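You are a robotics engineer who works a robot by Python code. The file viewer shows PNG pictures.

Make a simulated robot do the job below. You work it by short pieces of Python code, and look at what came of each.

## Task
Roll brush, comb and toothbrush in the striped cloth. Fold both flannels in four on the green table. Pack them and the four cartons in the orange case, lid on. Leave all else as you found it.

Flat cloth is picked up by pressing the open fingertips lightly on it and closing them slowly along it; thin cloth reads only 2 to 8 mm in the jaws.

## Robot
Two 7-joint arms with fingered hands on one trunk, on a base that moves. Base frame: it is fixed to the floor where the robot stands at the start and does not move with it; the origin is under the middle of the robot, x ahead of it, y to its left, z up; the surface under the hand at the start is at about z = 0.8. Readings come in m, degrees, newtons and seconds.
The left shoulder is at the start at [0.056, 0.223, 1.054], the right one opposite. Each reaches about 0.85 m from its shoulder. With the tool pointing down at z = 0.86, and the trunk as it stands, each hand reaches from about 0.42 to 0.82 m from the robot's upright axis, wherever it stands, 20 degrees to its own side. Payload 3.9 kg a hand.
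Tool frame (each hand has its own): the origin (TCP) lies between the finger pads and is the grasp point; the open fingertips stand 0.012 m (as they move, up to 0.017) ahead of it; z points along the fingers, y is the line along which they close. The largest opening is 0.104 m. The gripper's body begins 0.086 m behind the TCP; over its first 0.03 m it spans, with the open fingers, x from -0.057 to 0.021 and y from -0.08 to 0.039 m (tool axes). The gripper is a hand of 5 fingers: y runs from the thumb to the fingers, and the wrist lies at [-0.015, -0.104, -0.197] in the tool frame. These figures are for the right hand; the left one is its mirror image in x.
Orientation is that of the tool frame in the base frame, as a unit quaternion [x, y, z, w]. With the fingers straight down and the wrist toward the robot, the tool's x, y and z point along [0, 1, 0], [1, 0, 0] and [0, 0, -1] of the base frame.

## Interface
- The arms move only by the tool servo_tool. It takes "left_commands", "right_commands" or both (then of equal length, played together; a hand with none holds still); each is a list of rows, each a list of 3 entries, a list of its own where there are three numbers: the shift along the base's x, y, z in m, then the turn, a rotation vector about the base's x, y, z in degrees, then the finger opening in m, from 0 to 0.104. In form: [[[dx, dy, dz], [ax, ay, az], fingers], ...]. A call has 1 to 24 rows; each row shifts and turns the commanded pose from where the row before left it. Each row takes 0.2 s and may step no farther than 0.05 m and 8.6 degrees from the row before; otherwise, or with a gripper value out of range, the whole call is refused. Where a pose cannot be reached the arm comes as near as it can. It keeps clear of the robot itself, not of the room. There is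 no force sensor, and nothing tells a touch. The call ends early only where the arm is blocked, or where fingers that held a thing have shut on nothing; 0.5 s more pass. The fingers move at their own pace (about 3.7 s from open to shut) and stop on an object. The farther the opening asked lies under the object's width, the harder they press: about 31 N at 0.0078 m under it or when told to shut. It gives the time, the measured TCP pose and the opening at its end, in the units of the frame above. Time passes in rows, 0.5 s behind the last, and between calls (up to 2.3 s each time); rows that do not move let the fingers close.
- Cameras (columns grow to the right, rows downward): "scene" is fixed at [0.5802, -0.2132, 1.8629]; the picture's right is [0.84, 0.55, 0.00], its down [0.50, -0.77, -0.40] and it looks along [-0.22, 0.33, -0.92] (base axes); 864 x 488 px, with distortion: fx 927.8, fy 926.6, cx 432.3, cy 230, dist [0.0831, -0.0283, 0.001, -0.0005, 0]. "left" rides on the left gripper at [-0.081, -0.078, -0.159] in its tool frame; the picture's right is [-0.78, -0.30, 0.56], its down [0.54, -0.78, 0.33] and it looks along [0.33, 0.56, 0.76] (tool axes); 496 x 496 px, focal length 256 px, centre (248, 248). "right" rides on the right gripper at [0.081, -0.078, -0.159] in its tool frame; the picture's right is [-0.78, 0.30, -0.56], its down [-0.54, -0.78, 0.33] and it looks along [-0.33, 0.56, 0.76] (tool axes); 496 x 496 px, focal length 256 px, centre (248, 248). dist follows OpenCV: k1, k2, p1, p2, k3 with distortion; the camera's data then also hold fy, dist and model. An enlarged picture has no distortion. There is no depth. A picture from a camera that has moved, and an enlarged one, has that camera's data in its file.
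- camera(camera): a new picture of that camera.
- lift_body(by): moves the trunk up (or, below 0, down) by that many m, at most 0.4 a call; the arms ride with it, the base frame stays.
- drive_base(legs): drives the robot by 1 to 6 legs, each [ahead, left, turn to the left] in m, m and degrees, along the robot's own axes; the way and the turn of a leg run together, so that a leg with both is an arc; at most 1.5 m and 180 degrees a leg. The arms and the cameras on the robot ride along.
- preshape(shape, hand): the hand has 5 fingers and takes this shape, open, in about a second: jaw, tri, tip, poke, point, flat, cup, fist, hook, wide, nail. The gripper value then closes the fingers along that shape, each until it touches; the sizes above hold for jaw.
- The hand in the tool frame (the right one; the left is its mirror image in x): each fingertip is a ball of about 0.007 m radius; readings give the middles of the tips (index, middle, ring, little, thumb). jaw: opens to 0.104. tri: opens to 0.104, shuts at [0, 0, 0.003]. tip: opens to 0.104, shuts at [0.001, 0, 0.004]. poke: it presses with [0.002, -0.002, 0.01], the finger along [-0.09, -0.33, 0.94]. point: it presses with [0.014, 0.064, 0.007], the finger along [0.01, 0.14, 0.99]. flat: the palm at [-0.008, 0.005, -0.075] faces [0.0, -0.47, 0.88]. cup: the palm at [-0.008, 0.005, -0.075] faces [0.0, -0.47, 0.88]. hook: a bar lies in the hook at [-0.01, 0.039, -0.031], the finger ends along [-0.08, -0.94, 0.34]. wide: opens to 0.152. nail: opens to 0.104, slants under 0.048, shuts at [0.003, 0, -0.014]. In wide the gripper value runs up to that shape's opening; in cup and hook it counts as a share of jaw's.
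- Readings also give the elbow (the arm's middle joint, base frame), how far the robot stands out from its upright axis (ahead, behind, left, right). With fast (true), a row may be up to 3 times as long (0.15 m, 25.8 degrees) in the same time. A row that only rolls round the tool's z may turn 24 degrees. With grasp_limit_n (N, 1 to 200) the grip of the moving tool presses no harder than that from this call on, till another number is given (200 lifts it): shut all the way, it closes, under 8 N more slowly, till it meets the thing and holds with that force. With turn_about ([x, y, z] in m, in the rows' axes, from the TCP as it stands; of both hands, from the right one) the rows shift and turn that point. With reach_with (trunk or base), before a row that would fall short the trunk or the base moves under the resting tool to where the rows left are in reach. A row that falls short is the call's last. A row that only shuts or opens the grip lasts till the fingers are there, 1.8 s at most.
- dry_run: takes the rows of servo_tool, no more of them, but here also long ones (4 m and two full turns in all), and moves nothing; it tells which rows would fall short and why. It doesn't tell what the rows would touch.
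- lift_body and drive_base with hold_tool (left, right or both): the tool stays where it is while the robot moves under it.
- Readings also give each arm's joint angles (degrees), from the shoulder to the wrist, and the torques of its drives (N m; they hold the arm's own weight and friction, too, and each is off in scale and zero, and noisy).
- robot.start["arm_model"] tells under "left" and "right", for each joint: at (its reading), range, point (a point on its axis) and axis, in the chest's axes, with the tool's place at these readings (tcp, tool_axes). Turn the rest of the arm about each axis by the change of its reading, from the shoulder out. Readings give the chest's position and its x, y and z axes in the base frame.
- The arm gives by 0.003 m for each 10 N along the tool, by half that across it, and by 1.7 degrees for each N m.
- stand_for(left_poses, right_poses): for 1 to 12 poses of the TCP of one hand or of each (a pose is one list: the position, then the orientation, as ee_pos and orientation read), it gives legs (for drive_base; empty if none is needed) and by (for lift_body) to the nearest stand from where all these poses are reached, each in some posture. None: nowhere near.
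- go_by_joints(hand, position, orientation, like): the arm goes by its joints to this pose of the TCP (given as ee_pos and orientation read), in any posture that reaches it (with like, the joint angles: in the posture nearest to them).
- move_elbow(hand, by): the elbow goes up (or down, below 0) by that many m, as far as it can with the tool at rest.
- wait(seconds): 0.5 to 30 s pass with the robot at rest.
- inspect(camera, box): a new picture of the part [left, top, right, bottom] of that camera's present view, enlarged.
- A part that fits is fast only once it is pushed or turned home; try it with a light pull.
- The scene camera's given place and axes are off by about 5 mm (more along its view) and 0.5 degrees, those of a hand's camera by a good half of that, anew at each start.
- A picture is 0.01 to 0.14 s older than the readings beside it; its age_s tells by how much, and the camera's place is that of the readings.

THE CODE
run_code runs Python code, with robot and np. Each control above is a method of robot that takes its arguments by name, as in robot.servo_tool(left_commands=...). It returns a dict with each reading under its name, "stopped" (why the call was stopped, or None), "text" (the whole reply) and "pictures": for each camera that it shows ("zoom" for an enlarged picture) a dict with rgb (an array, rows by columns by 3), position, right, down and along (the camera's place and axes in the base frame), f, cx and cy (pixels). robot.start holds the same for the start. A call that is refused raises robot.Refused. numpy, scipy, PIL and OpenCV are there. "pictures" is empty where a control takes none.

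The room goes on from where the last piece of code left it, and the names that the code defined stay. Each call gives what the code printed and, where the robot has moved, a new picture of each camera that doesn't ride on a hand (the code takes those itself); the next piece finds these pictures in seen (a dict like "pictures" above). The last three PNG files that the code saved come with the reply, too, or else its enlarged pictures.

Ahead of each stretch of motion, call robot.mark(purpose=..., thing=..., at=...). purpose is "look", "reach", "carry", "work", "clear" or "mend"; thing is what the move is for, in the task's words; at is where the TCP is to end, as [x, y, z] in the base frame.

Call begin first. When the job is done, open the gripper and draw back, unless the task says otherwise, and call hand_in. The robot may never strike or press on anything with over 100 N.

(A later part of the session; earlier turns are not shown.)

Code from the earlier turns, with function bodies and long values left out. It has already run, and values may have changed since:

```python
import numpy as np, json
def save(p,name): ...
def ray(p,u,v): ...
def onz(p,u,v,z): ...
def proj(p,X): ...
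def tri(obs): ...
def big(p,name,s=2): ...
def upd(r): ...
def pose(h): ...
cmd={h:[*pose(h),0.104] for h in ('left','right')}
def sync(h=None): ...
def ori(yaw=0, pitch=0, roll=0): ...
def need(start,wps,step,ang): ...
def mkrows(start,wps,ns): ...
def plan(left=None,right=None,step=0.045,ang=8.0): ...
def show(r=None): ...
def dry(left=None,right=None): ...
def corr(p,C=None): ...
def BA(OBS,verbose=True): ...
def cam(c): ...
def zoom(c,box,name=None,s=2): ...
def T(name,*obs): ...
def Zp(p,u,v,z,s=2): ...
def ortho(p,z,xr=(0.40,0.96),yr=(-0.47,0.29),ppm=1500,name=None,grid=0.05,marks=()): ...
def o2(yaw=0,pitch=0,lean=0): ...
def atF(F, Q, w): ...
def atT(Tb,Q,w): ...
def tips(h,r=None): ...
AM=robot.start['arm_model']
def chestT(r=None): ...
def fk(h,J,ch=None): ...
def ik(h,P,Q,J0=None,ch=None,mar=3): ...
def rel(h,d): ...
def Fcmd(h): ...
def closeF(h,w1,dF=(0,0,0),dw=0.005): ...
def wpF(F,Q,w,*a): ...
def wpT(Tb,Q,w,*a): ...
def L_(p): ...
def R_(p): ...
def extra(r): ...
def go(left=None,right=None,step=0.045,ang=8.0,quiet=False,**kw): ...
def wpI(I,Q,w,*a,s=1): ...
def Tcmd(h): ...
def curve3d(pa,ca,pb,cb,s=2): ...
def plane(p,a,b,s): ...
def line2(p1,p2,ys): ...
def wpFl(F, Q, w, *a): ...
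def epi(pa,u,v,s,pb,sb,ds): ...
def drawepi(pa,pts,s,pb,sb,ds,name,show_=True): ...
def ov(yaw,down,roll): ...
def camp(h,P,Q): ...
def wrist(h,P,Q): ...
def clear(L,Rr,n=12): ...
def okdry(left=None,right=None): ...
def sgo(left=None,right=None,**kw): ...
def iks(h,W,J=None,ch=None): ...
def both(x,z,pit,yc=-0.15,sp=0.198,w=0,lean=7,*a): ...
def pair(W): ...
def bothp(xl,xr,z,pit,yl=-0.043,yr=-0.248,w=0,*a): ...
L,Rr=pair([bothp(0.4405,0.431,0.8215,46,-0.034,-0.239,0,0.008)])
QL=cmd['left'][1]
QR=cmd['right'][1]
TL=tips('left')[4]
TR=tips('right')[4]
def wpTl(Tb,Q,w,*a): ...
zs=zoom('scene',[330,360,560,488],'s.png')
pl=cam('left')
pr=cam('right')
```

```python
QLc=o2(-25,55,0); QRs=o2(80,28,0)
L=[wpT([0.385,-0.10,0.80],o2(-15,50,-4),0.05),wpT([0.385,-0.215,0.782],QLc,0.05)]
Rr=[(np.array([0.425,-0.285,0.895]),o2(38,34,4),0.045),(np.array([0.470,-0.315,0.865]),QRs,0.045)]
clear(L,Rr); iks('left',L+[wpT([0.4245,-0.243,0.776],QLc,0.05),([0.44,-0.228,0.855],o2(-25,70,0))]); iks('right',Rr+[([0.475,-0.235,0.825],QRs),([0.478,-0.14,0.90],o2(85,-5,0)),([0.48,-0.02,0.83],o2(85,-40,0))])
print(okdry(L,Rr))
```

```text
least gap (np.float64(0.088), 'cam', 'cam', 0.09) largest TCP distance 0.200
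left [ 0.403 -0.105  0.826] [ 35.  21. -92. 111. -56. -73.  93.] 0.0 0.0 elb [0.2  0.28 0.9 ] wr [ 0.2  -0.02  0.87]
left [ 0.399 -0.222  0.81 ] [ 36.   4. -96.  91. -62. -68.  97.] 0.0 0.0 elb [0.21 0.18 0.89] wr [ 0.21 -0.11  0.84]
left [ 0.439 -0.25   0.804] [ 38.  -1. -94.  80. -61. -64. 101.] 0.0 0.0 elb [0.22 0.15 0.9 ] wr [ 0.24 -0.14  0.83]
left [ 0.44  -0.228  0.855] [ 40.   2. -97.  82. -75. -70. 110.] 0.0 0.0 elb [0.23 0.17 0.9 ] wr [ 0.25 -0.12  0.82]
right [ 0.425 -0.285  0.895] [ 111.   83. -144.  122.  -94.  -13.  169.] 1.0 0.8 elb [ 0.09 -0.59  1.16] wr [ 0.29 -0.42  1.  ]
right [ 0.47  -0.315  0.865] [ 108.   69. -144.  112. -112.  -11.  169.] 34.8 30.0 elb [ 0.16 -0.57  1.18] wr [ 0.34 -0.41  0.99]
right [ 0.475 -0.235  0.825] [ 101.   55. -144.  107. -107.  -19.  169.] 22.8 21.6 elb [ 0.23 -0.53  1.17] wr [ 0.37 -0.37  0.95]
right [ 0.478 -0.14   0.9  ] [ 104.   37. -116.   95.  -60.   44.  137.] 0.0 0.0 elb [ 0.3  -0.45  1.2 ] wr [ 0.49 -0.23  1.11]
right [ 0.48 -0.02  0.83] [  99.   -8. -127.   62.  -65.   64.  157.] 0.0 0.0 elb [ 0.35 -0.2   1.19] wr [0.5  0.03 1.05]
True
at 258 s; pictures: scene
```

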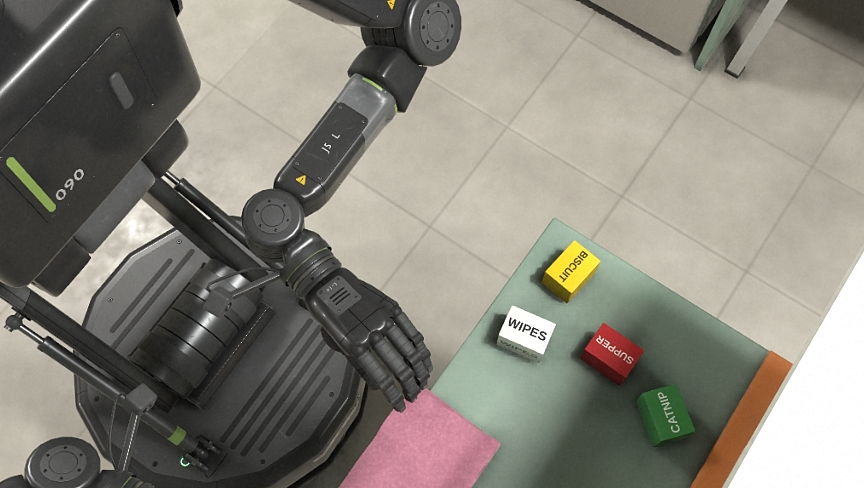

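```python
full=Rr+[(np.array([0.475,-0.235,0.825]),QRs,0),(np.array([0.478,-0.14,0.90]),o2(85,-5,0),0),(np.array([0.48,-0.02,0.83]),o2(85,-40,0),0)]
dry(right=full)
rng=np.random.default_rng(0); rg=np.array(AM['right']['range'])
for P,Q in [(full[1][0],full[1][1]),(full[2][0],full[2][1]),(full[4][0],full[4][1])]:
    print(P); sols=[]
    for k in range(25):
        J0=rg[:,0]+(rg[:,1]-rg[:,0])*rng.uniform(0.15,0.85,7)
        J,e,a,pts=ik('right',P,Q,J0)
        if e<0.001 and a<0.5 and pts[3][1]<-0.2: sols.append((J,pts))
    for J,pts in sorted(sols,key=lambda s:s[1][3][2])[::2]: print('  ',np.round(J),np.round(pts[3],2))
```

```text
every row is in reach
right fingertips at the last pose, as now bent (base frame): [[0.476, 0.003, 0.806], [0.493, 0.002, 0.806], [0.51, 0.003, 0.809], [0.526, 0.011, 0.817], [0.478, -0.046, 0.848]]
[ 0.47  -0.315  0.865]
   [  30.   19.   21.   80.   77. -112.  -75.] [ 0.19 -0.38  0.9 ]
   [  29.   23.   15.   80.   83. -107.  -74.] [ 0.18 -0.4   0.9 ]
   [ 27.  33.   4.  80.  95. -96. -74.] [ 0.16 -0.44  0.92]
   [ 28.  44. -11.  80. 108. -85. -76.] [ 0.15 -0.49  0.95]
   [ 29.  46. -15.  80. -68.  82. 102.] [ 0.15 -0.5   0.96]
   [ 62.  65. -77.  80. -30.  61.  83.] [ 0.17 -0.55  1.08]
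   [ 65.  65. -83.  80. -27.  60.  81.] [ 0.17 -0.55  1.09]
   [  97.   -1.  130.   80.  -77. -112. -157.] [ 0.36 -0.28  1.17]
   [ 99.   1. 134.  80.  99. 108.  22.] [ 0.36 -0.29  1.19]
[ 0.475 -0.235  0.825]
   [ 24.  25.  -1.  83. -92.  89. 107.] [ 0.16 -0.4   0.89]
   [ 26.  36. -16.  83. 101. -77. -74.] [ 0.16 -0.45  0.92]
   [ 29.  42. -26.  83. -71.  70. 104.] [ 0.16 -0.48  0.95]
   [ 41.  53. -51.  83. 128. -57. -84.] [ 0.18 -0.52  1.  ]
   [ 45.  54. -57.  83. -48.  55.  94.] [ 0.18 -0.52  1.02]
   [ 49.  56. -64.  83. -43.  53.  91.] [ 0.18 -0.53  1.03]
   [  73.   57. -100.   83.  -17.   46.   75.] [ 0.21 -0.53  1.09]
   [  78.   57. -108.   83.  -11.   45.   71.] [ 0.22 -0.53  1.11]
   [  97.   49. -139.   83. -161.  -46. -130.] [ 0.26 -0.5   1.16]
   [  99.   47. -144.   83.   24.   47.   47.] [ 0.27 -0.5   1.17]
   [ 99.  -5. 144.  83. 102.  98.  21.] [ 0.36 -0.25  1.18]
[ 0.48 -0.02  0.83]
   [  60.   -7.  -56.   62.   41. -105.  -32.] [ 0.31 -0.21  1.  ]
   [ 72.  -2. -78.  62.  65. -94. -23.] [ 0.34 -0.23  1.05]
   [  74.   -2.  -82.   62. -112.   92.  158.] [ 0.34 -0.23  1.06]
at 258 s; pictures: scene
```

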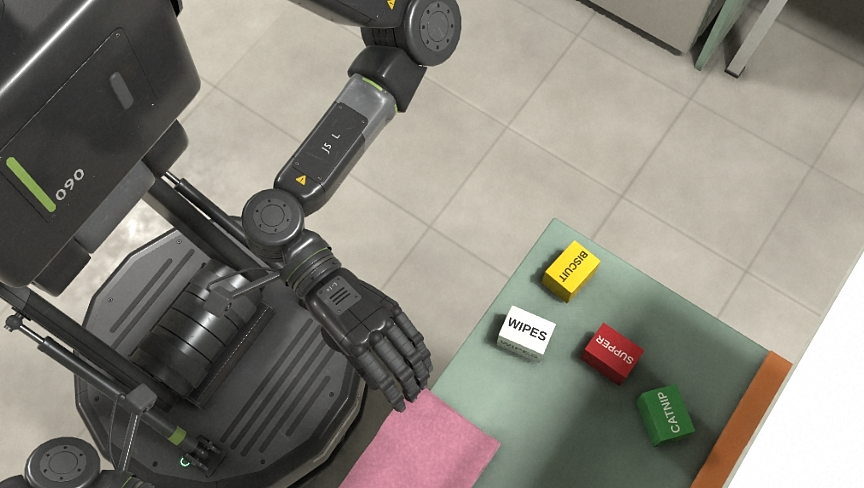

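```python
robot.mark(purpose='reach',thing='pink flannel',at=[0.47,-0.315,0.865])
r=go(left=L[:1],right=Rr[:1],ang=7)
assert r['right_elbow'][2]>0.99
r=go(left=L[1:],right=Rr[1:],ang=7)
pl=cam('left'); pr=cam('right'); big(pl,'l.png'); big(pr,'r.png')
ortho(pr,0.806,(0.38,0.62),(-0.34,-0.06),3000,'o.png',0.02)
```

```text
left [ 0.4019 -0.1051  0.8263] err mm [-0.8 -0.6 -0.1] deg [-0.2  0.2 -0.1] w 0.049 J [34.1, 21.2, -91.7, 111.2, -56.5, -73.1, 92.8] elb [0.197, 0.283, 0.894]
right [ 0.4255 -0.2843  0.8948] err mm [ 0.5  0.7 -0.2] deg [0.1 0.1 0.1] w 0.045 J [-3.1, 78.9, -20.6, 121.5, -56.4, 5.8, 124.3] elb [0.046, -0.583, 1.09]
t 261.6 base [0.0118, -0.0417, -0.2] chest [-0.0051, -0.0417, 1.1632]
left [ 0.3991 -0.2222  0.8093] err mm [-0.3 -0.5 -0.6] deg [ 0.   0.3 -0.1] w 0.0492 J [34.9, 4.1, -95.0, 91.2, -62.3, -68.1, 96.5] elb [0.208, 0.187, 0.883]
right [ 0.4699 -0.3145  0.8641] err mm [-0.1  0.5 -0.9] deg [-0.   0.1  0.1] w 0.045 J [32.4, 53.7, -28.0, 80.2, -58.2, 74.4, 98.9] elb [0.15, -0.521, 0.995]
t 264.0 base [0.0118, -0.0417, -0.2] chest [-0.0042, -0.0424, 1.1631]
at 264 s; pictures: scene, l.png, r.png, o.png
```

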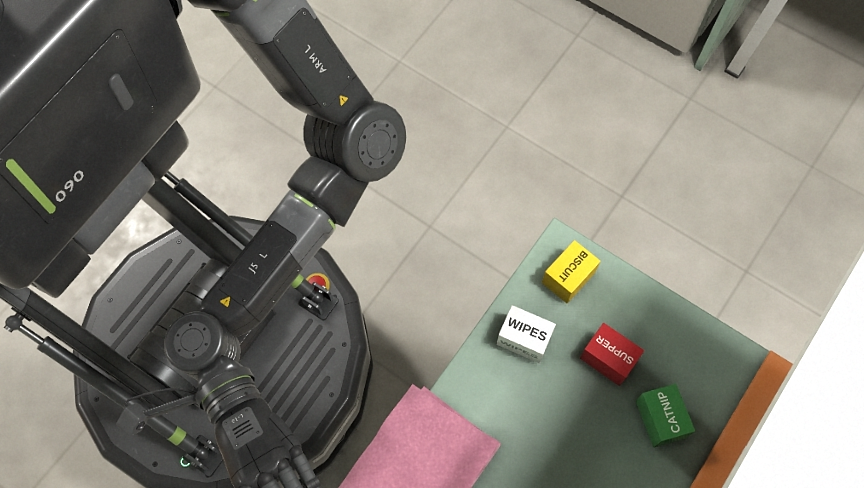

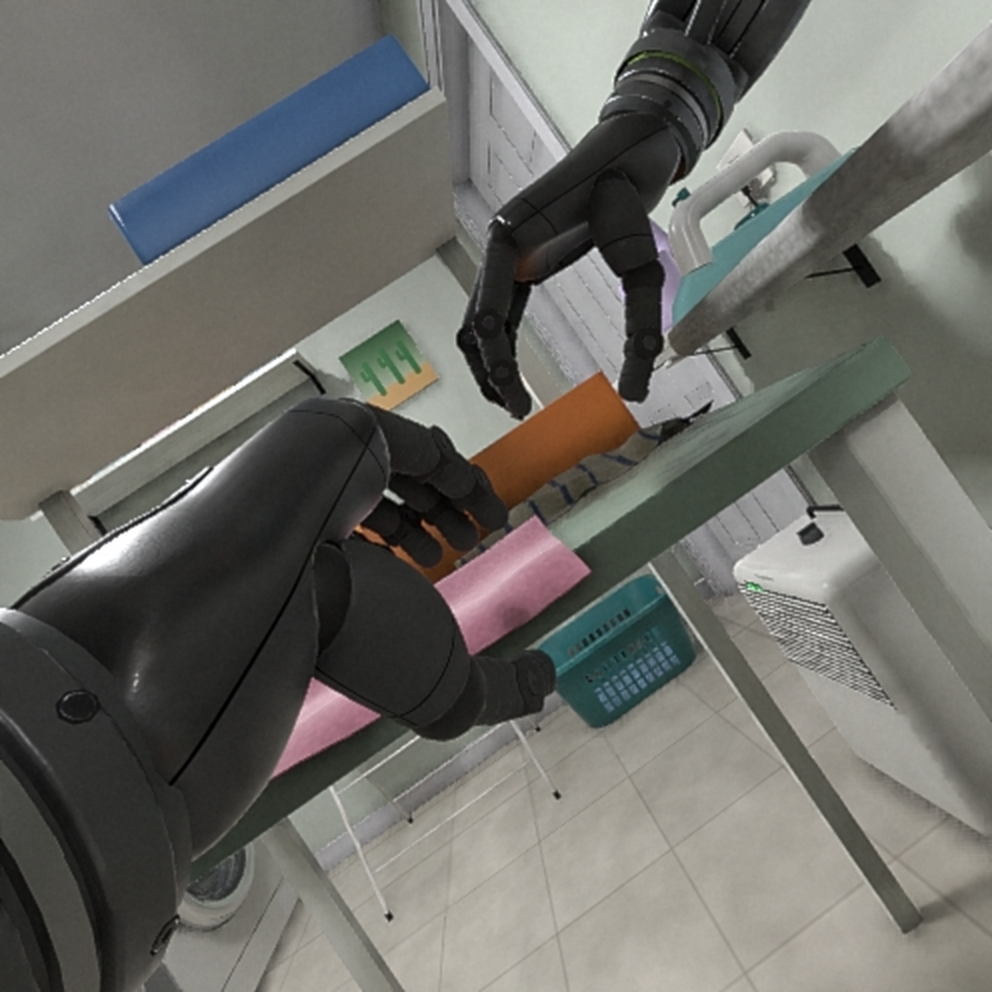

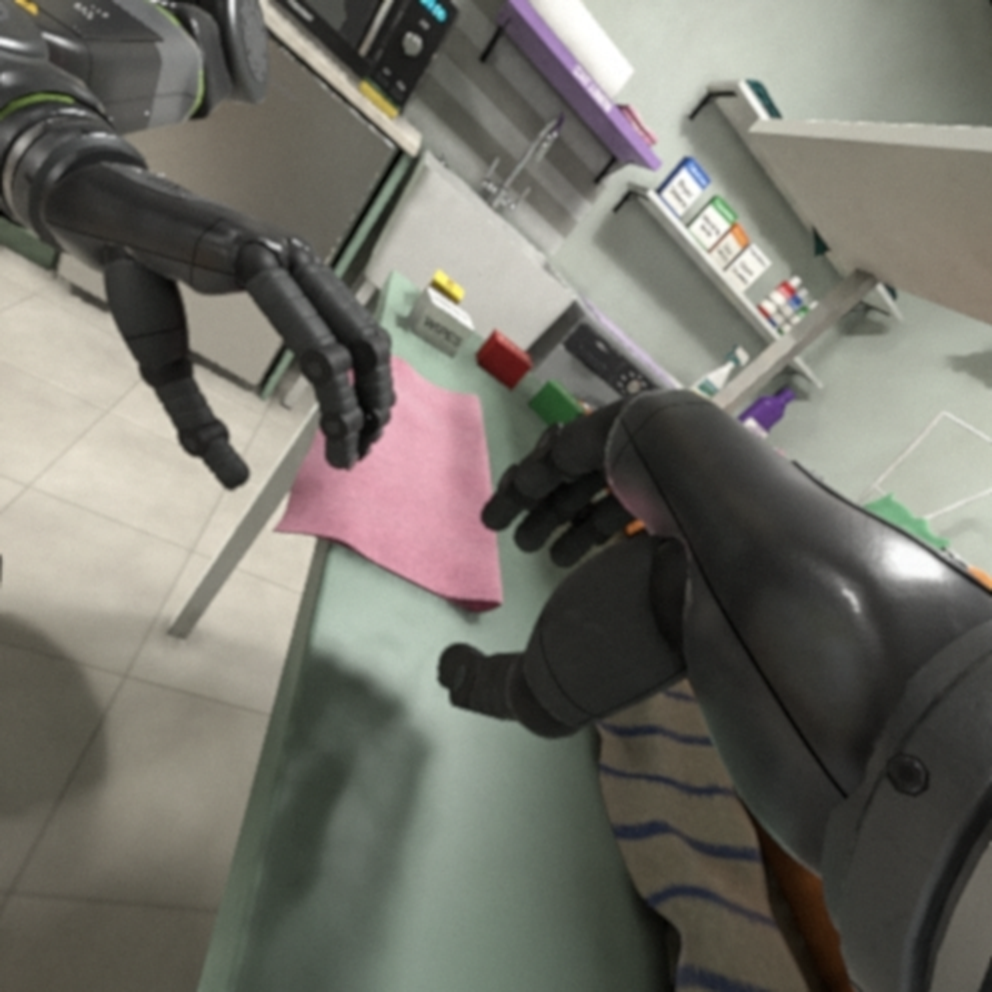

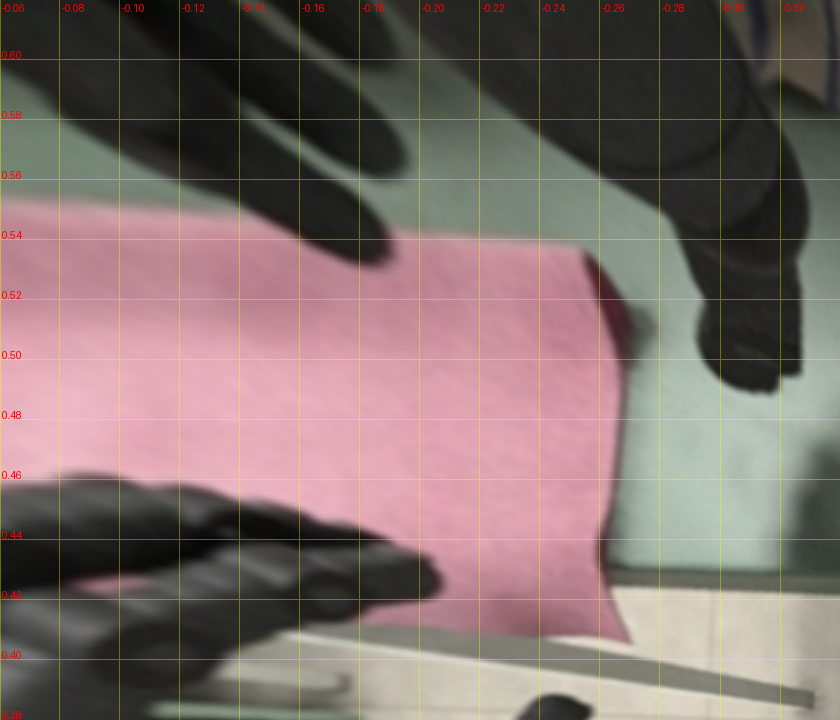

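```python
zr=zoom('right',[125,215,265,355],'r.png'); zl=zoom('left',[220,235,320,335],'l.png')
```

```text
at 264 s; pictures: r.png, l.png
```

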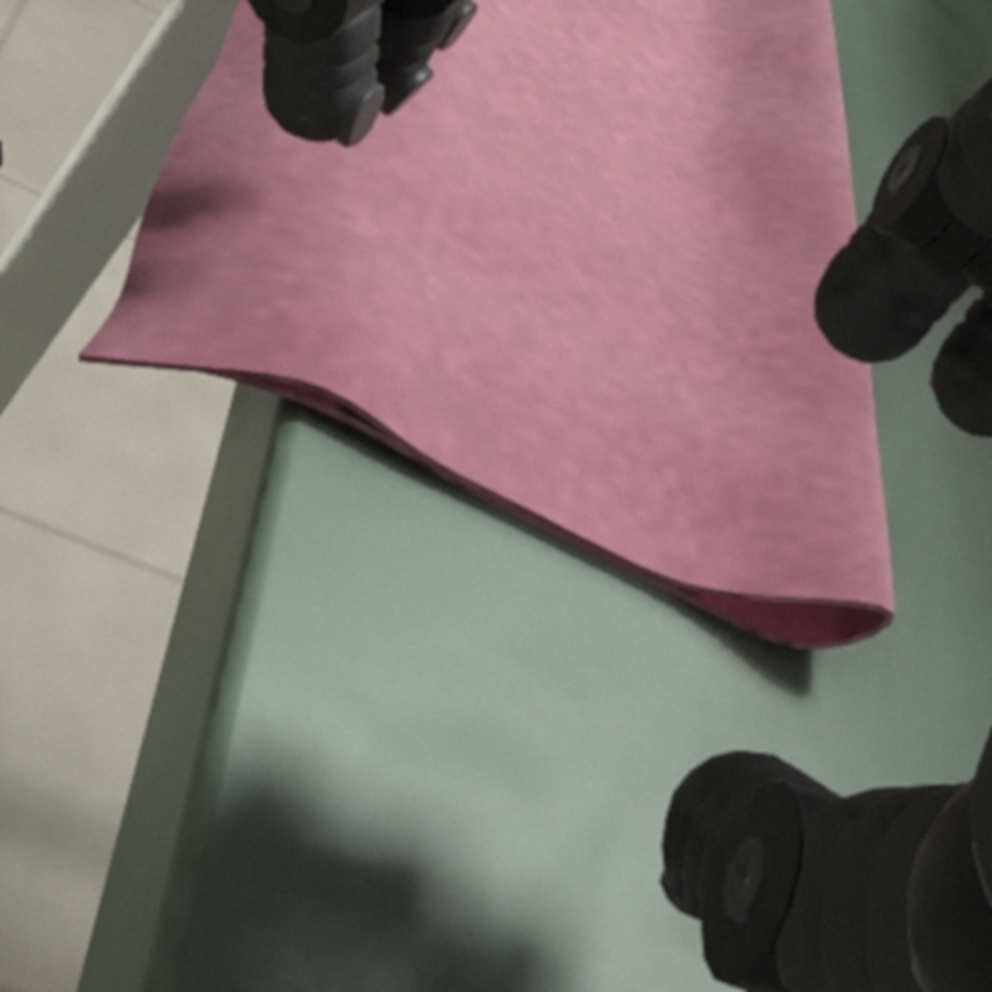

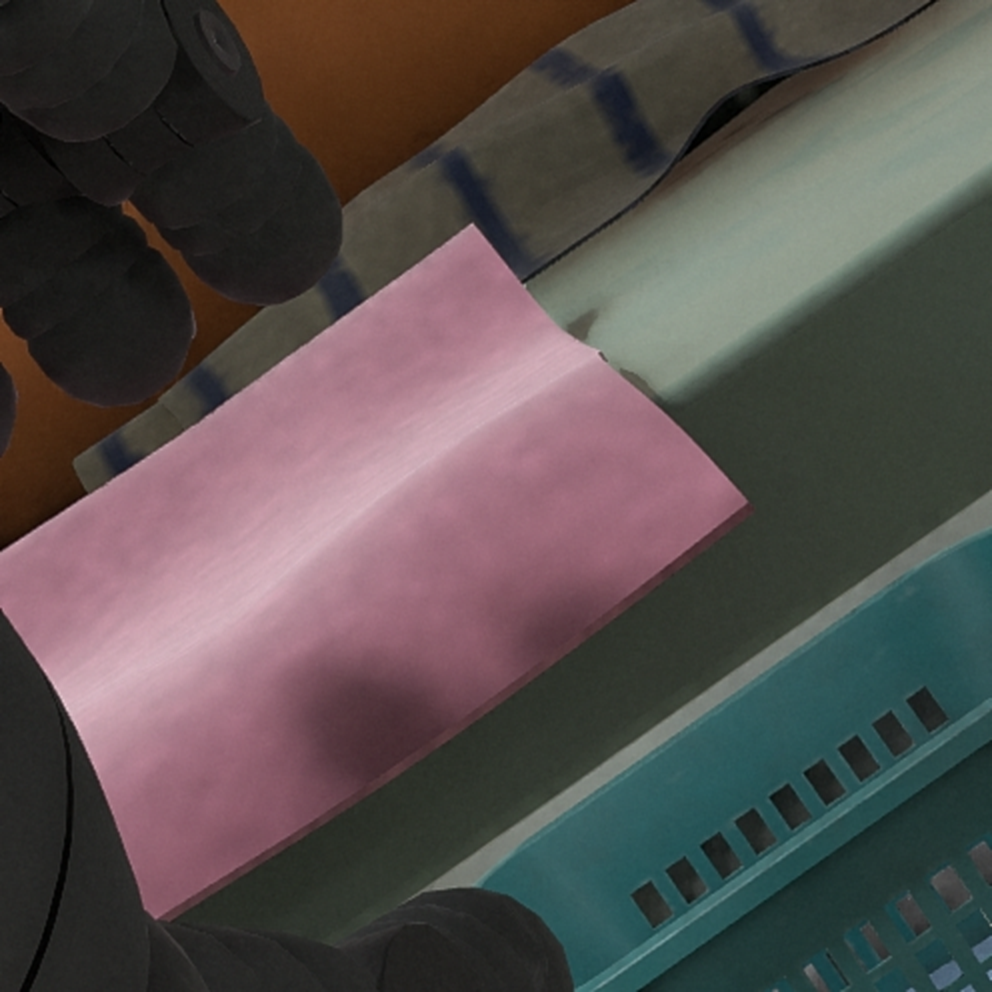

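```python
Bc=T('top corner',(zl,750,507,2),(zr,81,357,2))
Fe=T('fold end top',(zl,473,224,2),(zr,860,601,2))
for uv in [(450,470),(560,528),(680,590),(800,648)]: print(uv,Zp(zr,*uv,0.804))
print('table edge',Zp(zr,280,410,0.7995),Zp(zr,165,900,0.7995))
print(np.round(tips('left'),4)); print(np.round(tips('right'),4))
```

```text
top corner [ 0.4084 -0.256   0.7937] [[5.5, 1.4], [2.5, -2.7]]
fold end top [ 0.5195 -0.2659  0.8177] [[5.5, 1.9], [2.7, -4.2]]
(450, 470) [ 0.4566 -0.2613  0.804 ]
(560, 528) [ 0.4746 -0.2635  0.804 ]
(680, 590) [ 0.4953 -0.2659  0.804 ]
(800, 648) [ 0.5175 -0.2676  0.804 ]
table edge [ 0.4331 -0.2584  0.7995] [ 0.43   -0.332   0.7995]
[[ 0.4169 -0.2367  0.8328]
 [ 0.4226 -0.2218  0.8336]
 [ 0.4286 -0.2042  0.8357]
 [ 0.4268 -0.1873  0.8436]
 [ 0.3843 -0.2148  0.781 ]]
[[ 0.4693 -0.2861  0.8743]
 [ 0.4858 -0.2879  0.8747]
 [ 0.5023 -0.2926  0.8791]
 [ 0.5161 -0.3     0.8904]
 [ 0.4651 -0.3406  0.8468]]
at 264 s; pictures: none, as the robot has not moved
```

```python
robot.mark(purpose='reach',thing='pink flannel',at=[0.436,-0.245,0.815])
L=[wpT([0.402,-0.230,0.773],QLc,0.05,0.014),wpT([0.4235,-0.2395,0.776],QLc,0.05,0.011),wpT([0.4245,-0.240,0.792],QLc,0.036,0.008),wpT([0.425,-0.2405,0.807],QLc,0.022,0.008),wpT([0.429,-0.242,0.8095],QLc,0.010,0.008)]
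L.append((L[-1][0]-QLc.apply([0,0.002,0]),QLc,0.0,0.01,2))
sgo(left=L,grasp_limit_n=15)
print(np.round(tips('left'),4))
robot.mark(purpose='work',thing='pink flannel',at=[0.44,-0.228,0.855])
sgo(left=[(np.array([0.438,-0.232,0.852]),o2(-25,68,0),0,0.012)])
zr=zoom('right',[125,195,285,355],'r.png'); zl=zoom('left',[200,215,340,355],'l.png')
```

```text
left [ 0.432  -0.2439  0.8193] err mm [ 0.  -0.5 -0.1] deg [0.1 0.3 0.1] w 0.0 J [37.8, 0.3, -92.6, 85.5, -59.4, -64.8, 97.0] elb [0.223, 0.164, 0.893]
right [ 0.4702 -0.3145  0.8643] err mm [ 0.2  0.5 -0.7] deg [ 0.   0.1 -0. ] w 0.045 J [32.5, 53.6, -28.0, 80.1, -58.3, 74.4, 98.9] elb [0.15, -0.521, 0.996]
t 269.1 base [0.0118, -0.0417, -0.2] chest [-0.0041, -0.0425, 1.1635]
[[ 0.4373 -0.2513  0.8206]
 [ 0.4422 -0.2366  0.8198]
 [ 0.444  -0.2186  0.8177]
 [ 0.4413 -0.2016  0.8273]
 [ 0.4312 -0.2436  0.8105]]
left [ 0.4378 -0.2324  0.8521] err mm [-0.2 -0.4  0.1] deg [ 0.1  0.1 -0.1] w 0.0 J [39.5, 1.6, -95.9, 83.6, -73.4, -68.9, 107.2] elb [0.23, 0.172, 0.898]
right [ 0.4704 -0.3146  0.8644] err mm [ 0.4  0.4 -0.6] deg [ 0.   0.1 -0. ] w 0.045 J [32.5, 53.6, -28.0, 80.1, -58.3, 74.4, 98.8] elb [0.15, -0.521, 0.996]
t 270.1 base [0.0118, -0.0417, -0.2] chest [-0.0041, -0.0424, 1.1637]
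at 270 s; pictures: scene, r.png, l.png
```

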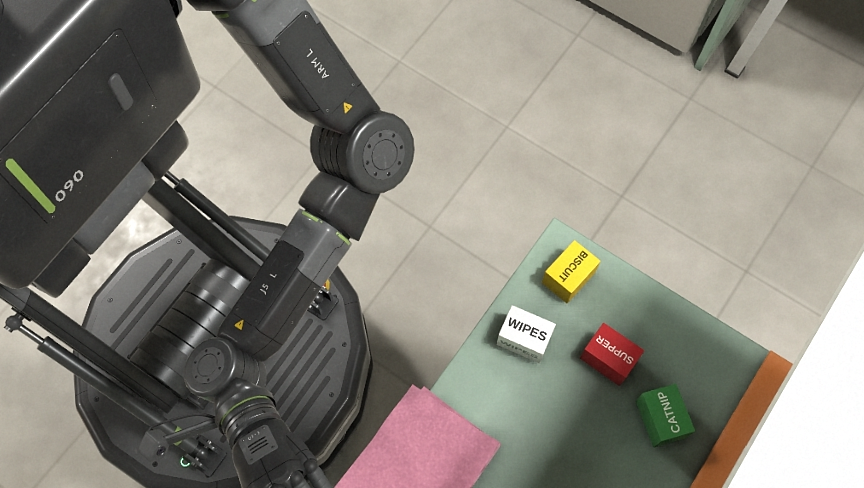

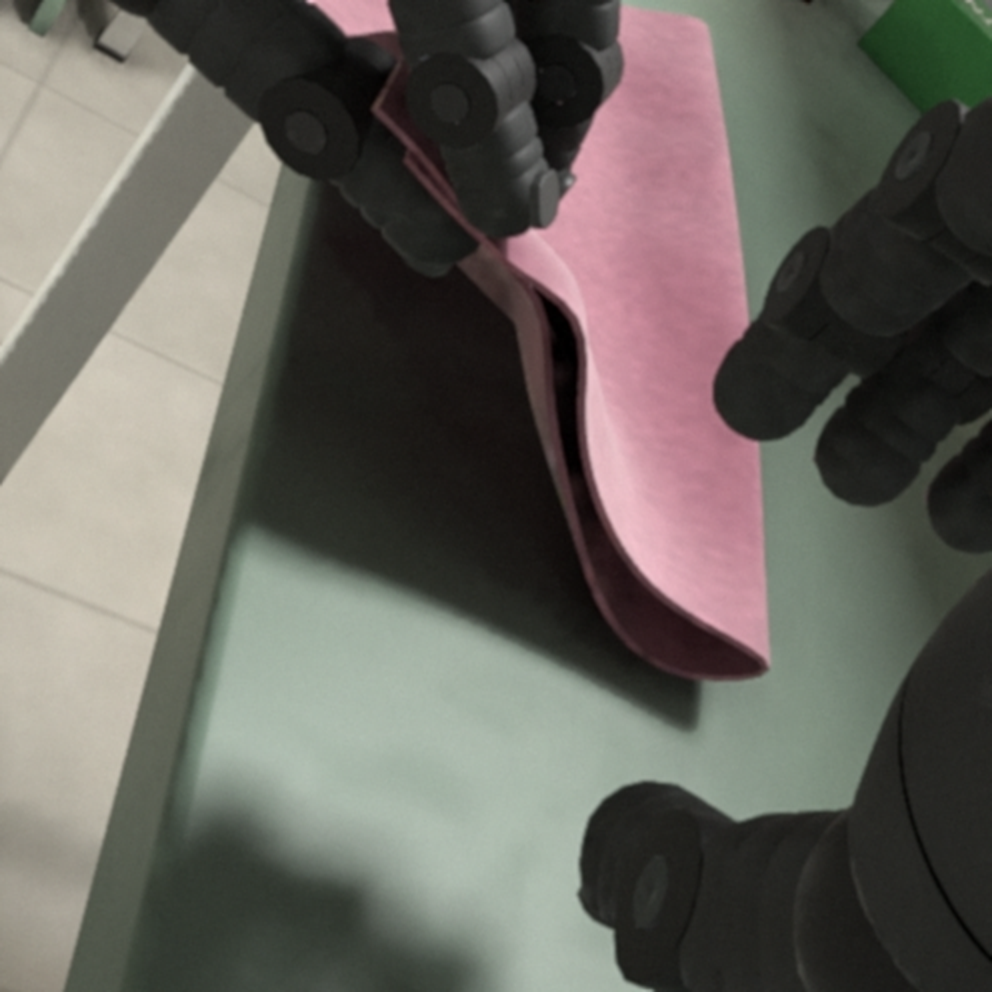

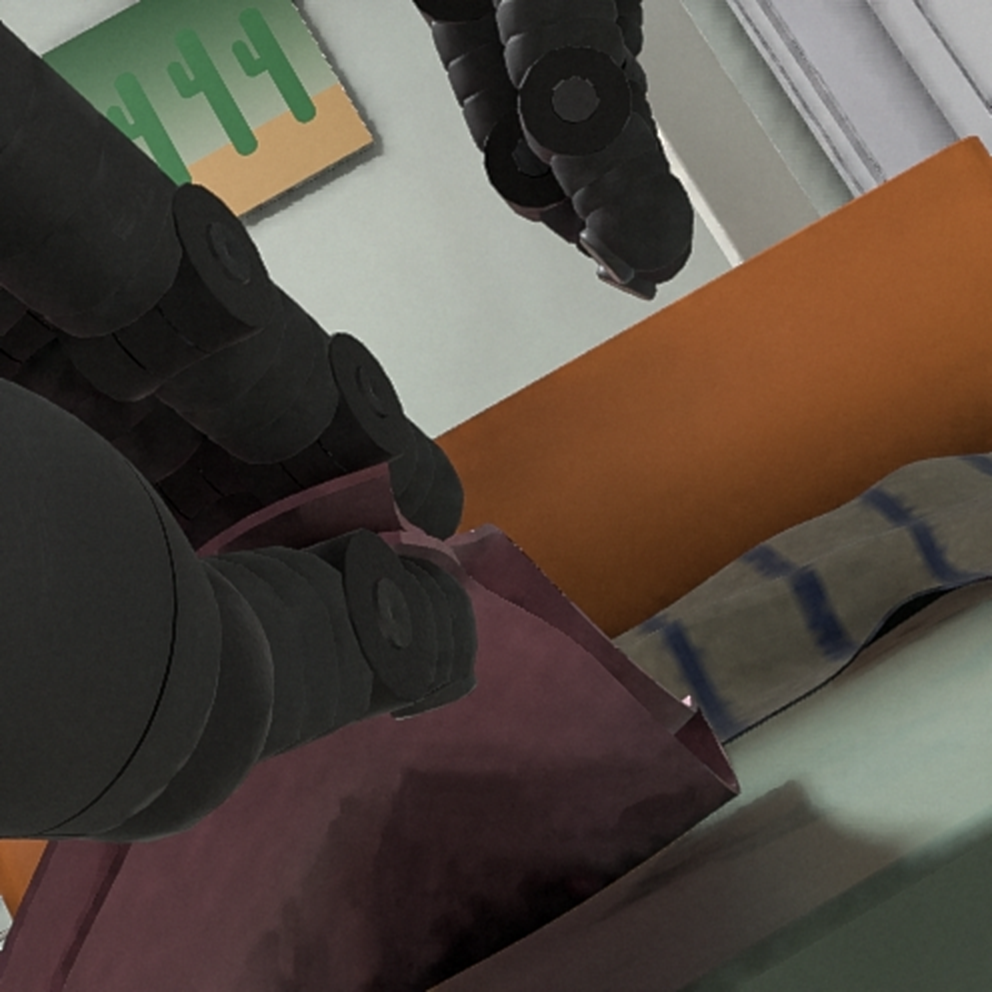

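```python
print('lower'); El=curve3d(zr,[(490,258),(525,295),(548,360),(555,440),(572,530),(595,595),(640,655),(690,676)],zl,[(400,535),(450,550),(468,582),(530,612),(600,655),(640,700),(680,740),(738,793)])
print('upper'); Eu=curve3d(zr,[(510,260),(560,300),(583,345),(585,440),(603,520),(650,585),(720,630)],zl,[(420,530),(455,538),(482,526),(500,535),(560,592),(620,650),(690,708)])
print('fold',Zp(zr,767,665,0.812),Zp(zr,700,680,0.803))
```

```text
lower
(np.float64(490.0), np.float64(258.0)) [ 0.4473 -0.2419  0.8461] 0.45
(np.float64(525.0), np.float64(295.0)) [ 0.4549 -0.2438  0.8442] 0.48
(np.float64(548.0), np.float64(360.0)) [ 0.4632 -0.2482  0.8384] 0.0
(np.float64(555.0), np.float64(440.0)) [ 0.4711 -0.2532  0.8286] 0.0
(np.float64(572.0), np.float64(530.0)) [ 0.4826 -0.2572  0.8166] 0.2
(np.float64(595.0), np.float64(595.0)) [ 0.4927 -0.2606  0.8088] 0.34
(np.float64(640.0), np.float64(655.0)) [ 0.506  -0.2635  0.8042] 7.19
(np.float64(690.0), np.float64(676.0)) [ 0.5167 -0.2642  0.8035] 0.77
upper
(np.float64(510.0), np.float64(260.0)) [ 0.4481 -0.2467  0.8503] 0.0
(np.float64(560.0), np.float64(300.0)) [ 0.4579 -0.2483  0.8492] 0.24
(np.float64(583.0), np.float64(345.0)) [ 0.465  -0.2502  0.8452] 0.24
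(np.float64(585.0), np.float64(440.0)) [ 0.4742 -0.2549  0.8323] 0.51
(np.float64(603.0), np.float64(520.0)) [ 0.4843 -0.2593  0.8228] 0.14
(np.float64(650.0), np.float64(585.0)) [ 0.4976 -0.2625  0.8181] 5.4
(np.float64(720.0), np.float64(630.0)) [ 0.5133 -0.2644  0.8168] 4.8
fold [ 0.5274 -0.2634  0.812 ] [ 0.5193 -0.2637  0.803 ]
at 270 s; pictures: none, as the robot has not moved
```

```python
QRg=o2(80,32,10)
Rr=[wpT([0.464,-0.285,0.814],QRg,0.056,0.02),wpT([0.4695,-0.238,0.8125],QRg,0.056,0.012)]
R2=[wpT([0.4695,-0.236,0.816],QRg,0.042),wpT([0.4695,-0.235,0.819],QRg,0.028),wpT([0.4695,-0.235,0.821],QRg,0.016),wpT([0.4695,-0.235,0.822],QRg,0.007)]
R2.append((R2[-1][0]-QRg.apply([0,0.001,0]),QRg,0.0,0.01,2))
clear(None,Rr+R2); iks('right',Rr+R2[-1:])
robot.mark(purpose='reach',thing='pink flannel',at=list(np.round(R2[-1][0],3)))
r=sgo(right=Rr)
print(np.round(tips('right'),4))
zr=zoom('right',[150,200,330,380],'r.png'); zl=zoom('left',[200,215,340,355],'l.png')
```

```text
least gap (np.float64(0.014), 'tip', 'tip', 1.45) largest TCP distance 0.085
right [ 0.469 -0.257  0.835] [ 37.  44. -33.  72. -58.  79. 100.] 0.0 0.0 elb [ 0.18 -0.49  0.97] wr [ 0.48 -0.45  0.94]
right [ 0.475 -0.21   0.834] [ 37.  40. -35.  75. -61.  74. 104.] 0.0 0.0 elb [ 0.19 -0.47  0.96] wr [ 0.49 -0.41  0.94]
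right [ 0.471 -0.229  0.83 ] [ 37.  42. -35.  73. -60.  76. 102.] 0.0 0.0 elb [ 0.19 -0.48  0.96] wr [ 0.49 -0.42  0.94]
left [ 0.4379 -0.2324  0.8518] err mm [-0.1 -0.4 -0.2] deg [ 0.   0.2 -0.1] w 0.0 J [39.5, 1.5, -95.8, 83.5, -73.3, -68.9, 107.1] elb [0.23, 0.172, 0.898]
right [ 0.4756 -0.2098  0.8335] err mm [ 0.7  0.6 -0.1] deg [0.  0.1 0.2] w 0.0549 J [37.7, 40.6, -36.2, 74.6, -60.6, 74.3, 103.7] elb [0.195, -0.468, 0.962]
t 272.2 base [0.0118, -0.0417, -0.2] chest [-0.0038, -0.0417, 1.1636]
[[ 0.4743 -0.1786  0.8493]
 [ 0.4911 -0.1786  0.8475]
 [ 0.5084 -0.1831  0.8471]
 [ 0.5245 -0.1878  0.8578]
 [ 0.4696 -0.2381  0.8124]]
at 272 s; pictures: scene, r.png, l.png
```

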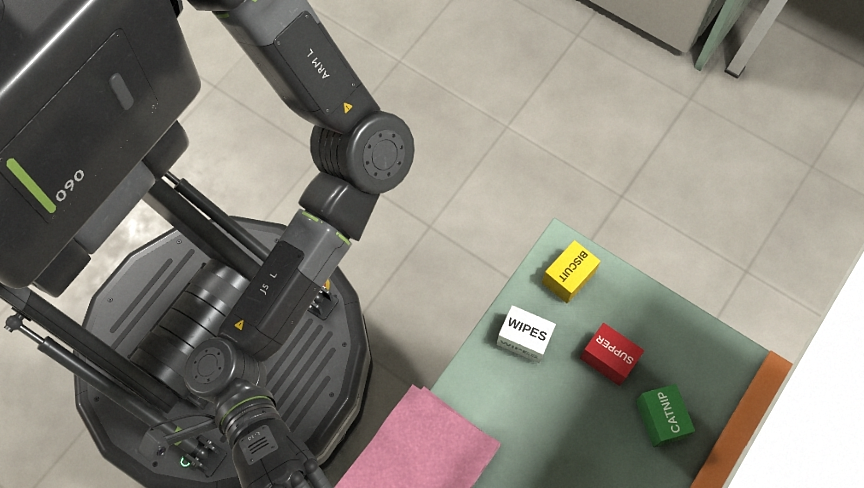

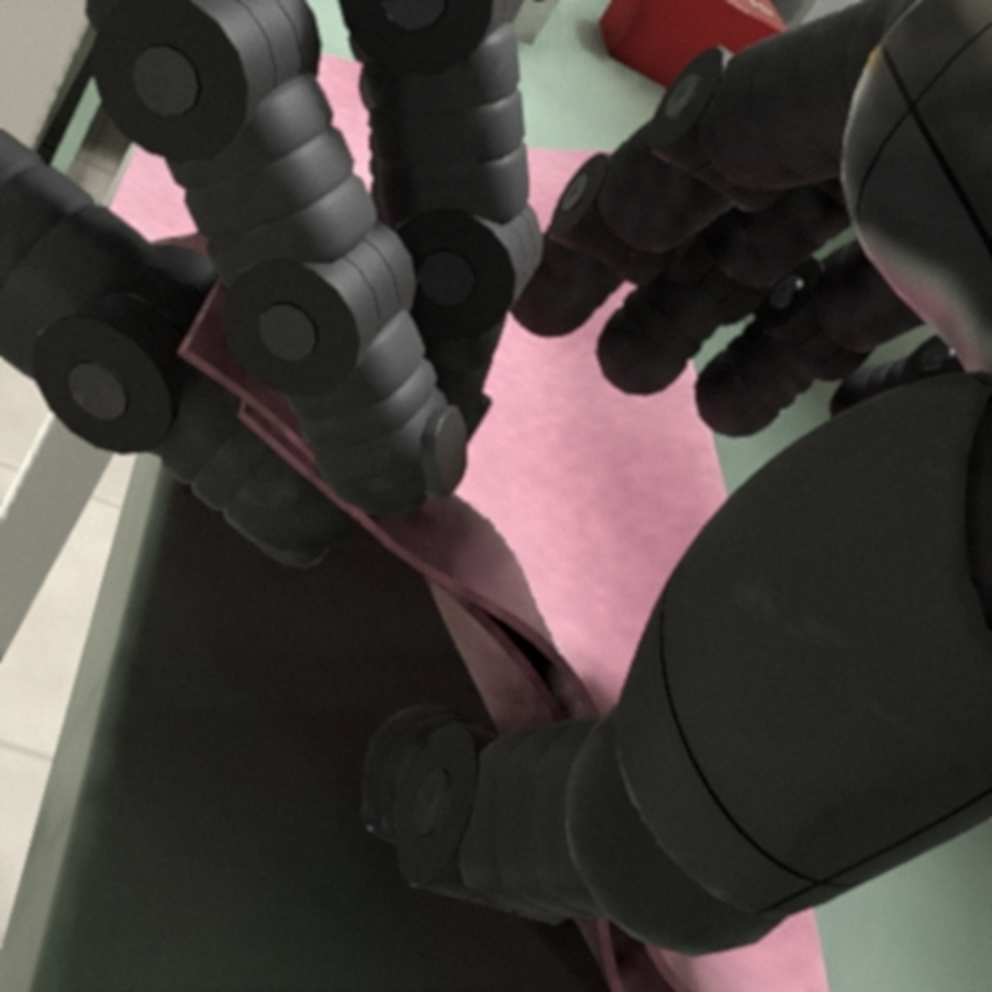

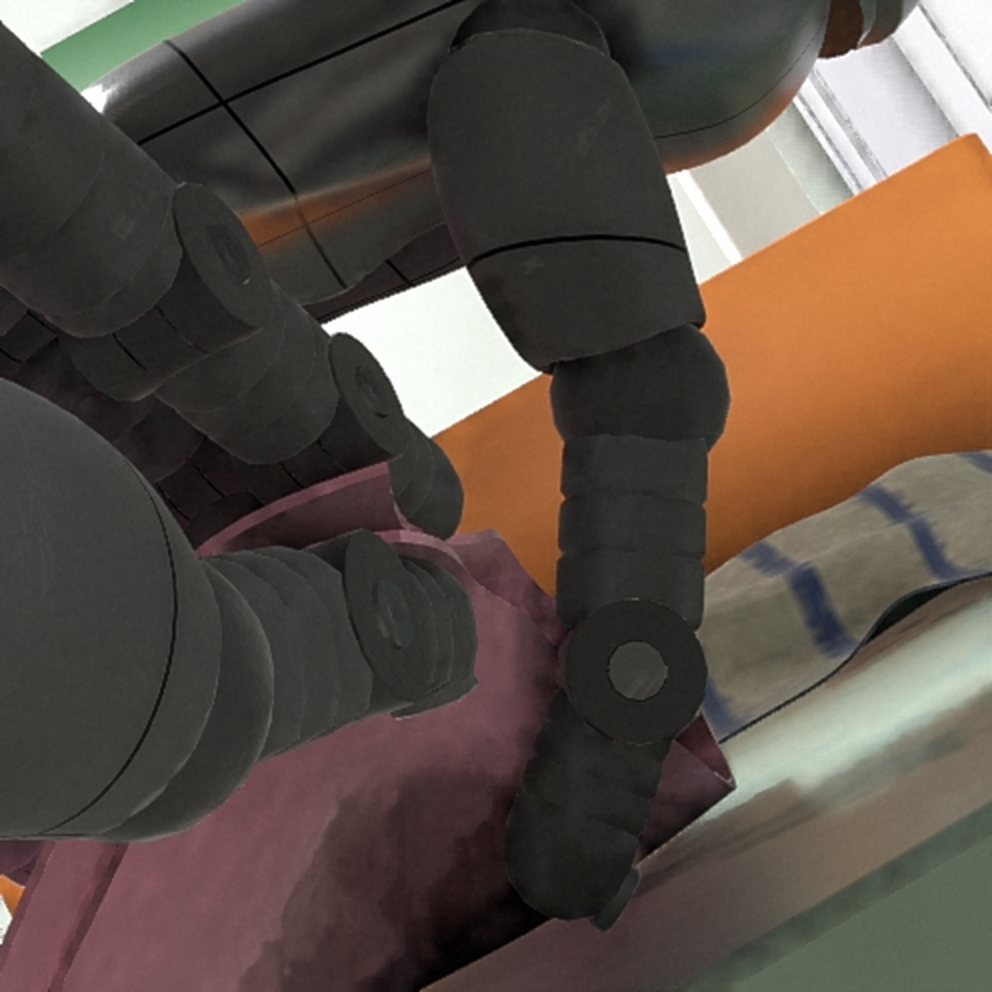

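```python
r=sgo(right=R2,grasp_limit_n=15)
print(np.round(tips('right'),4))
zr=zoom('right',[150,200,330,380],'r.png'); zl=zoom('left',[200,215,340,355],'l.png')
```

```text
left [ 0.4379 -0.2325  0.8518] err mm [-0.1 -0.5 -0.2] deg [0.1 0.2 0. ] w 0.0 J [39.5, 1.5, -95.8, 83.5, -73.3, -68.9, 107.1] elb [0.23, 0.172, 0.898]
right [ 0.4716 -0.2277  0.8289] err mm [ 0.5  1.  -0.6] deg [0.  0.1 0.2] w 0.0046 J [36.9, 42.0, -35.5, 73.5, -59.4, 75.8, 101.7] elb [0.189, -0.474, 0.964]
t 274.3 base [0.0118, -0.0417, -0.2] chest [-0.0039, -0.042, 1.1636]
[[ 0.4665 -0.2184  0.8305]
 [ 0.4834 -0.2202  0.829 ]
 [ 0.5007 -0.227   0.8269]
 [ 0.5153 -0.2328  0.8361]
 [ 0.4701 -0.2318  0.824 ]]
at 274 s; pictures: scene, r.png, l.png
```

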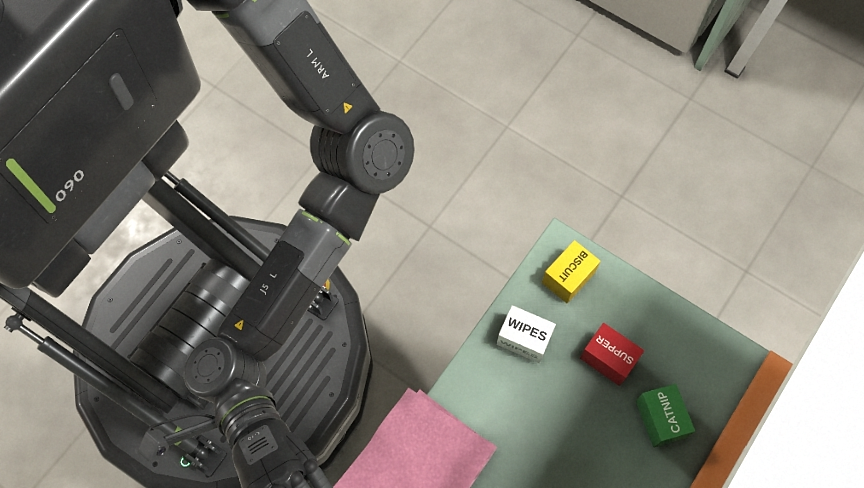

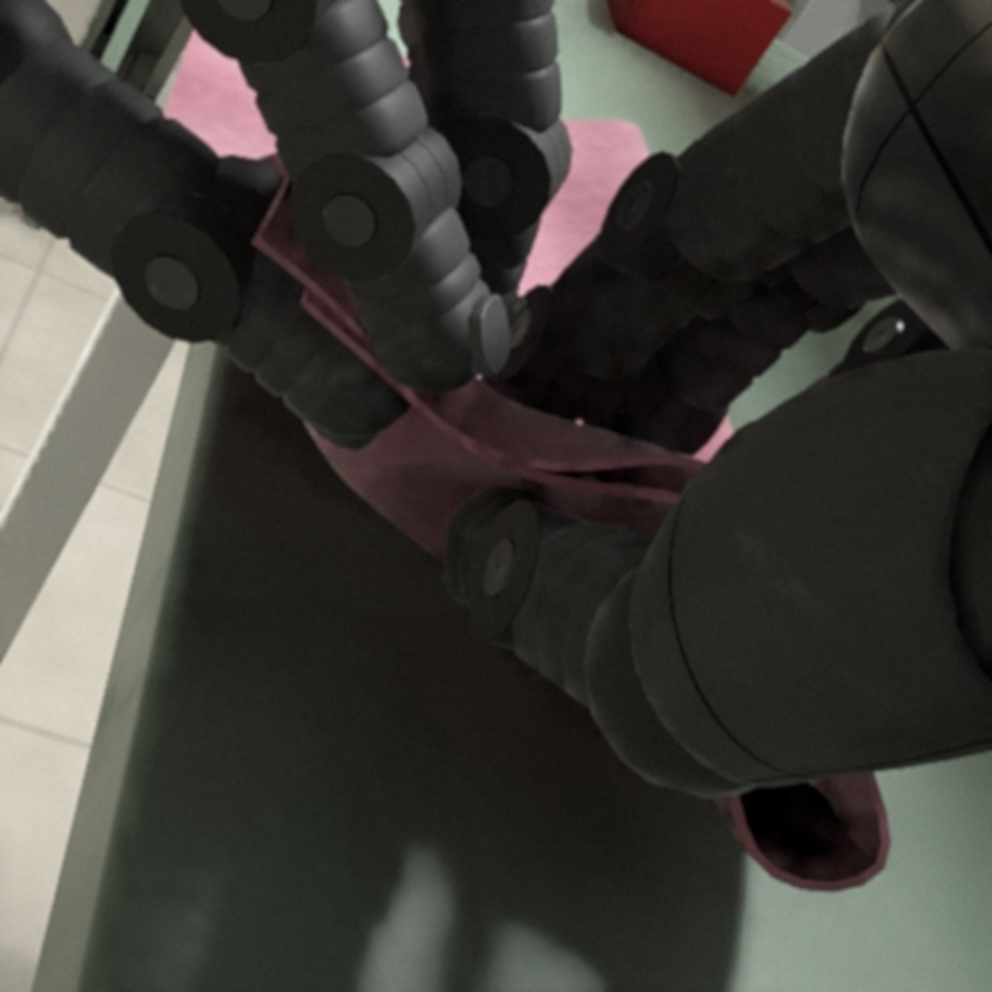

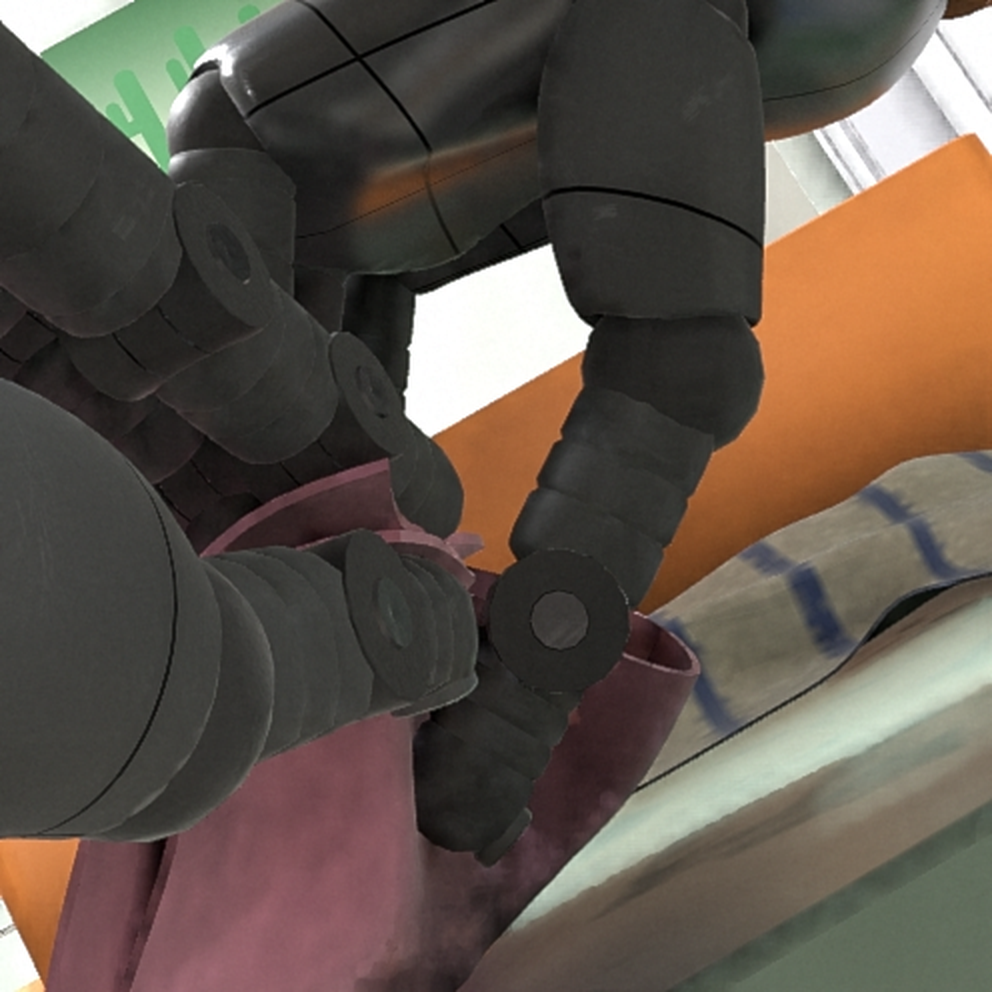

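```python
Ql=cmd['left'][1]; Pl0=cmd['left'][0]
robot.mark(purpose='clear',thing='pink flannel',at=[0.37,-0.12,0.85])
sgo(left=[(Pl0+[-0.002,0.001,0],Ql,0.026),(Pl0+[-0.04,0.018,0.002],Ql,0.04,0.016),(np.array([0.372,-0.12,0.852]),o2(-18,60,-3),0.05,0.035)],quiet=True)
Rr=[(np.array([0.473,-0.215,0.852]),o2(82,22,8),0),(np.array([0.476,-0.18,0.882]),o2(85,6,6),0),(np.array([0.48,-0.135,0.892]),o2(87,-14,4),0),(np.array([0.484,-0.085,0.875]),o2(89,-34,2),0),(np.array([0.486,-0.052,0.852]),o2(90,-45,0),0)]
clear(None,Rr)
robot.mark(purpose='work',thing='pink flannel',at=[0.486,-0.052,0.852])
sgo(right=Rr,ang=6,step=0.016)
pl=cam('left'); pr=cam('right'); big(pl,'l.png'); big(pr,'r.png'); zs=zoom('scene',[330,360,560,488],'s.png')
```

```text
least gap (np.float64(0.091), 'tip', 'tip', 3.45) largest TCP distance 0.148
left [ 0.3716 -0.1196  0.8522] err mm [-0.4  0.4  0.2] deg [-0.2  0.4  0. ] w 0.0488 J [33.3, 19.5, -97.2, 111.3, -69.5, -76.8, 95.1] elb [0.194, 0.274, 0.888]
right [ 0.4868 -0.0509  0.8509] err mm [ 0.8  1.1 -1.1] deg [-0.   0.1 -0. ] w 0.0029 J [75.3, 0.7, -80.3, 65.8, -113.3, 98.4, 153.1] elb [0.349, -0.247, 1.066]
t 280.2 base [0.0118, -0.0417, -0.2] chest [-0.0034, -0.0396, 1.1624]
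at 280 s; pictures: scene, l.png, r.png, s.png
```

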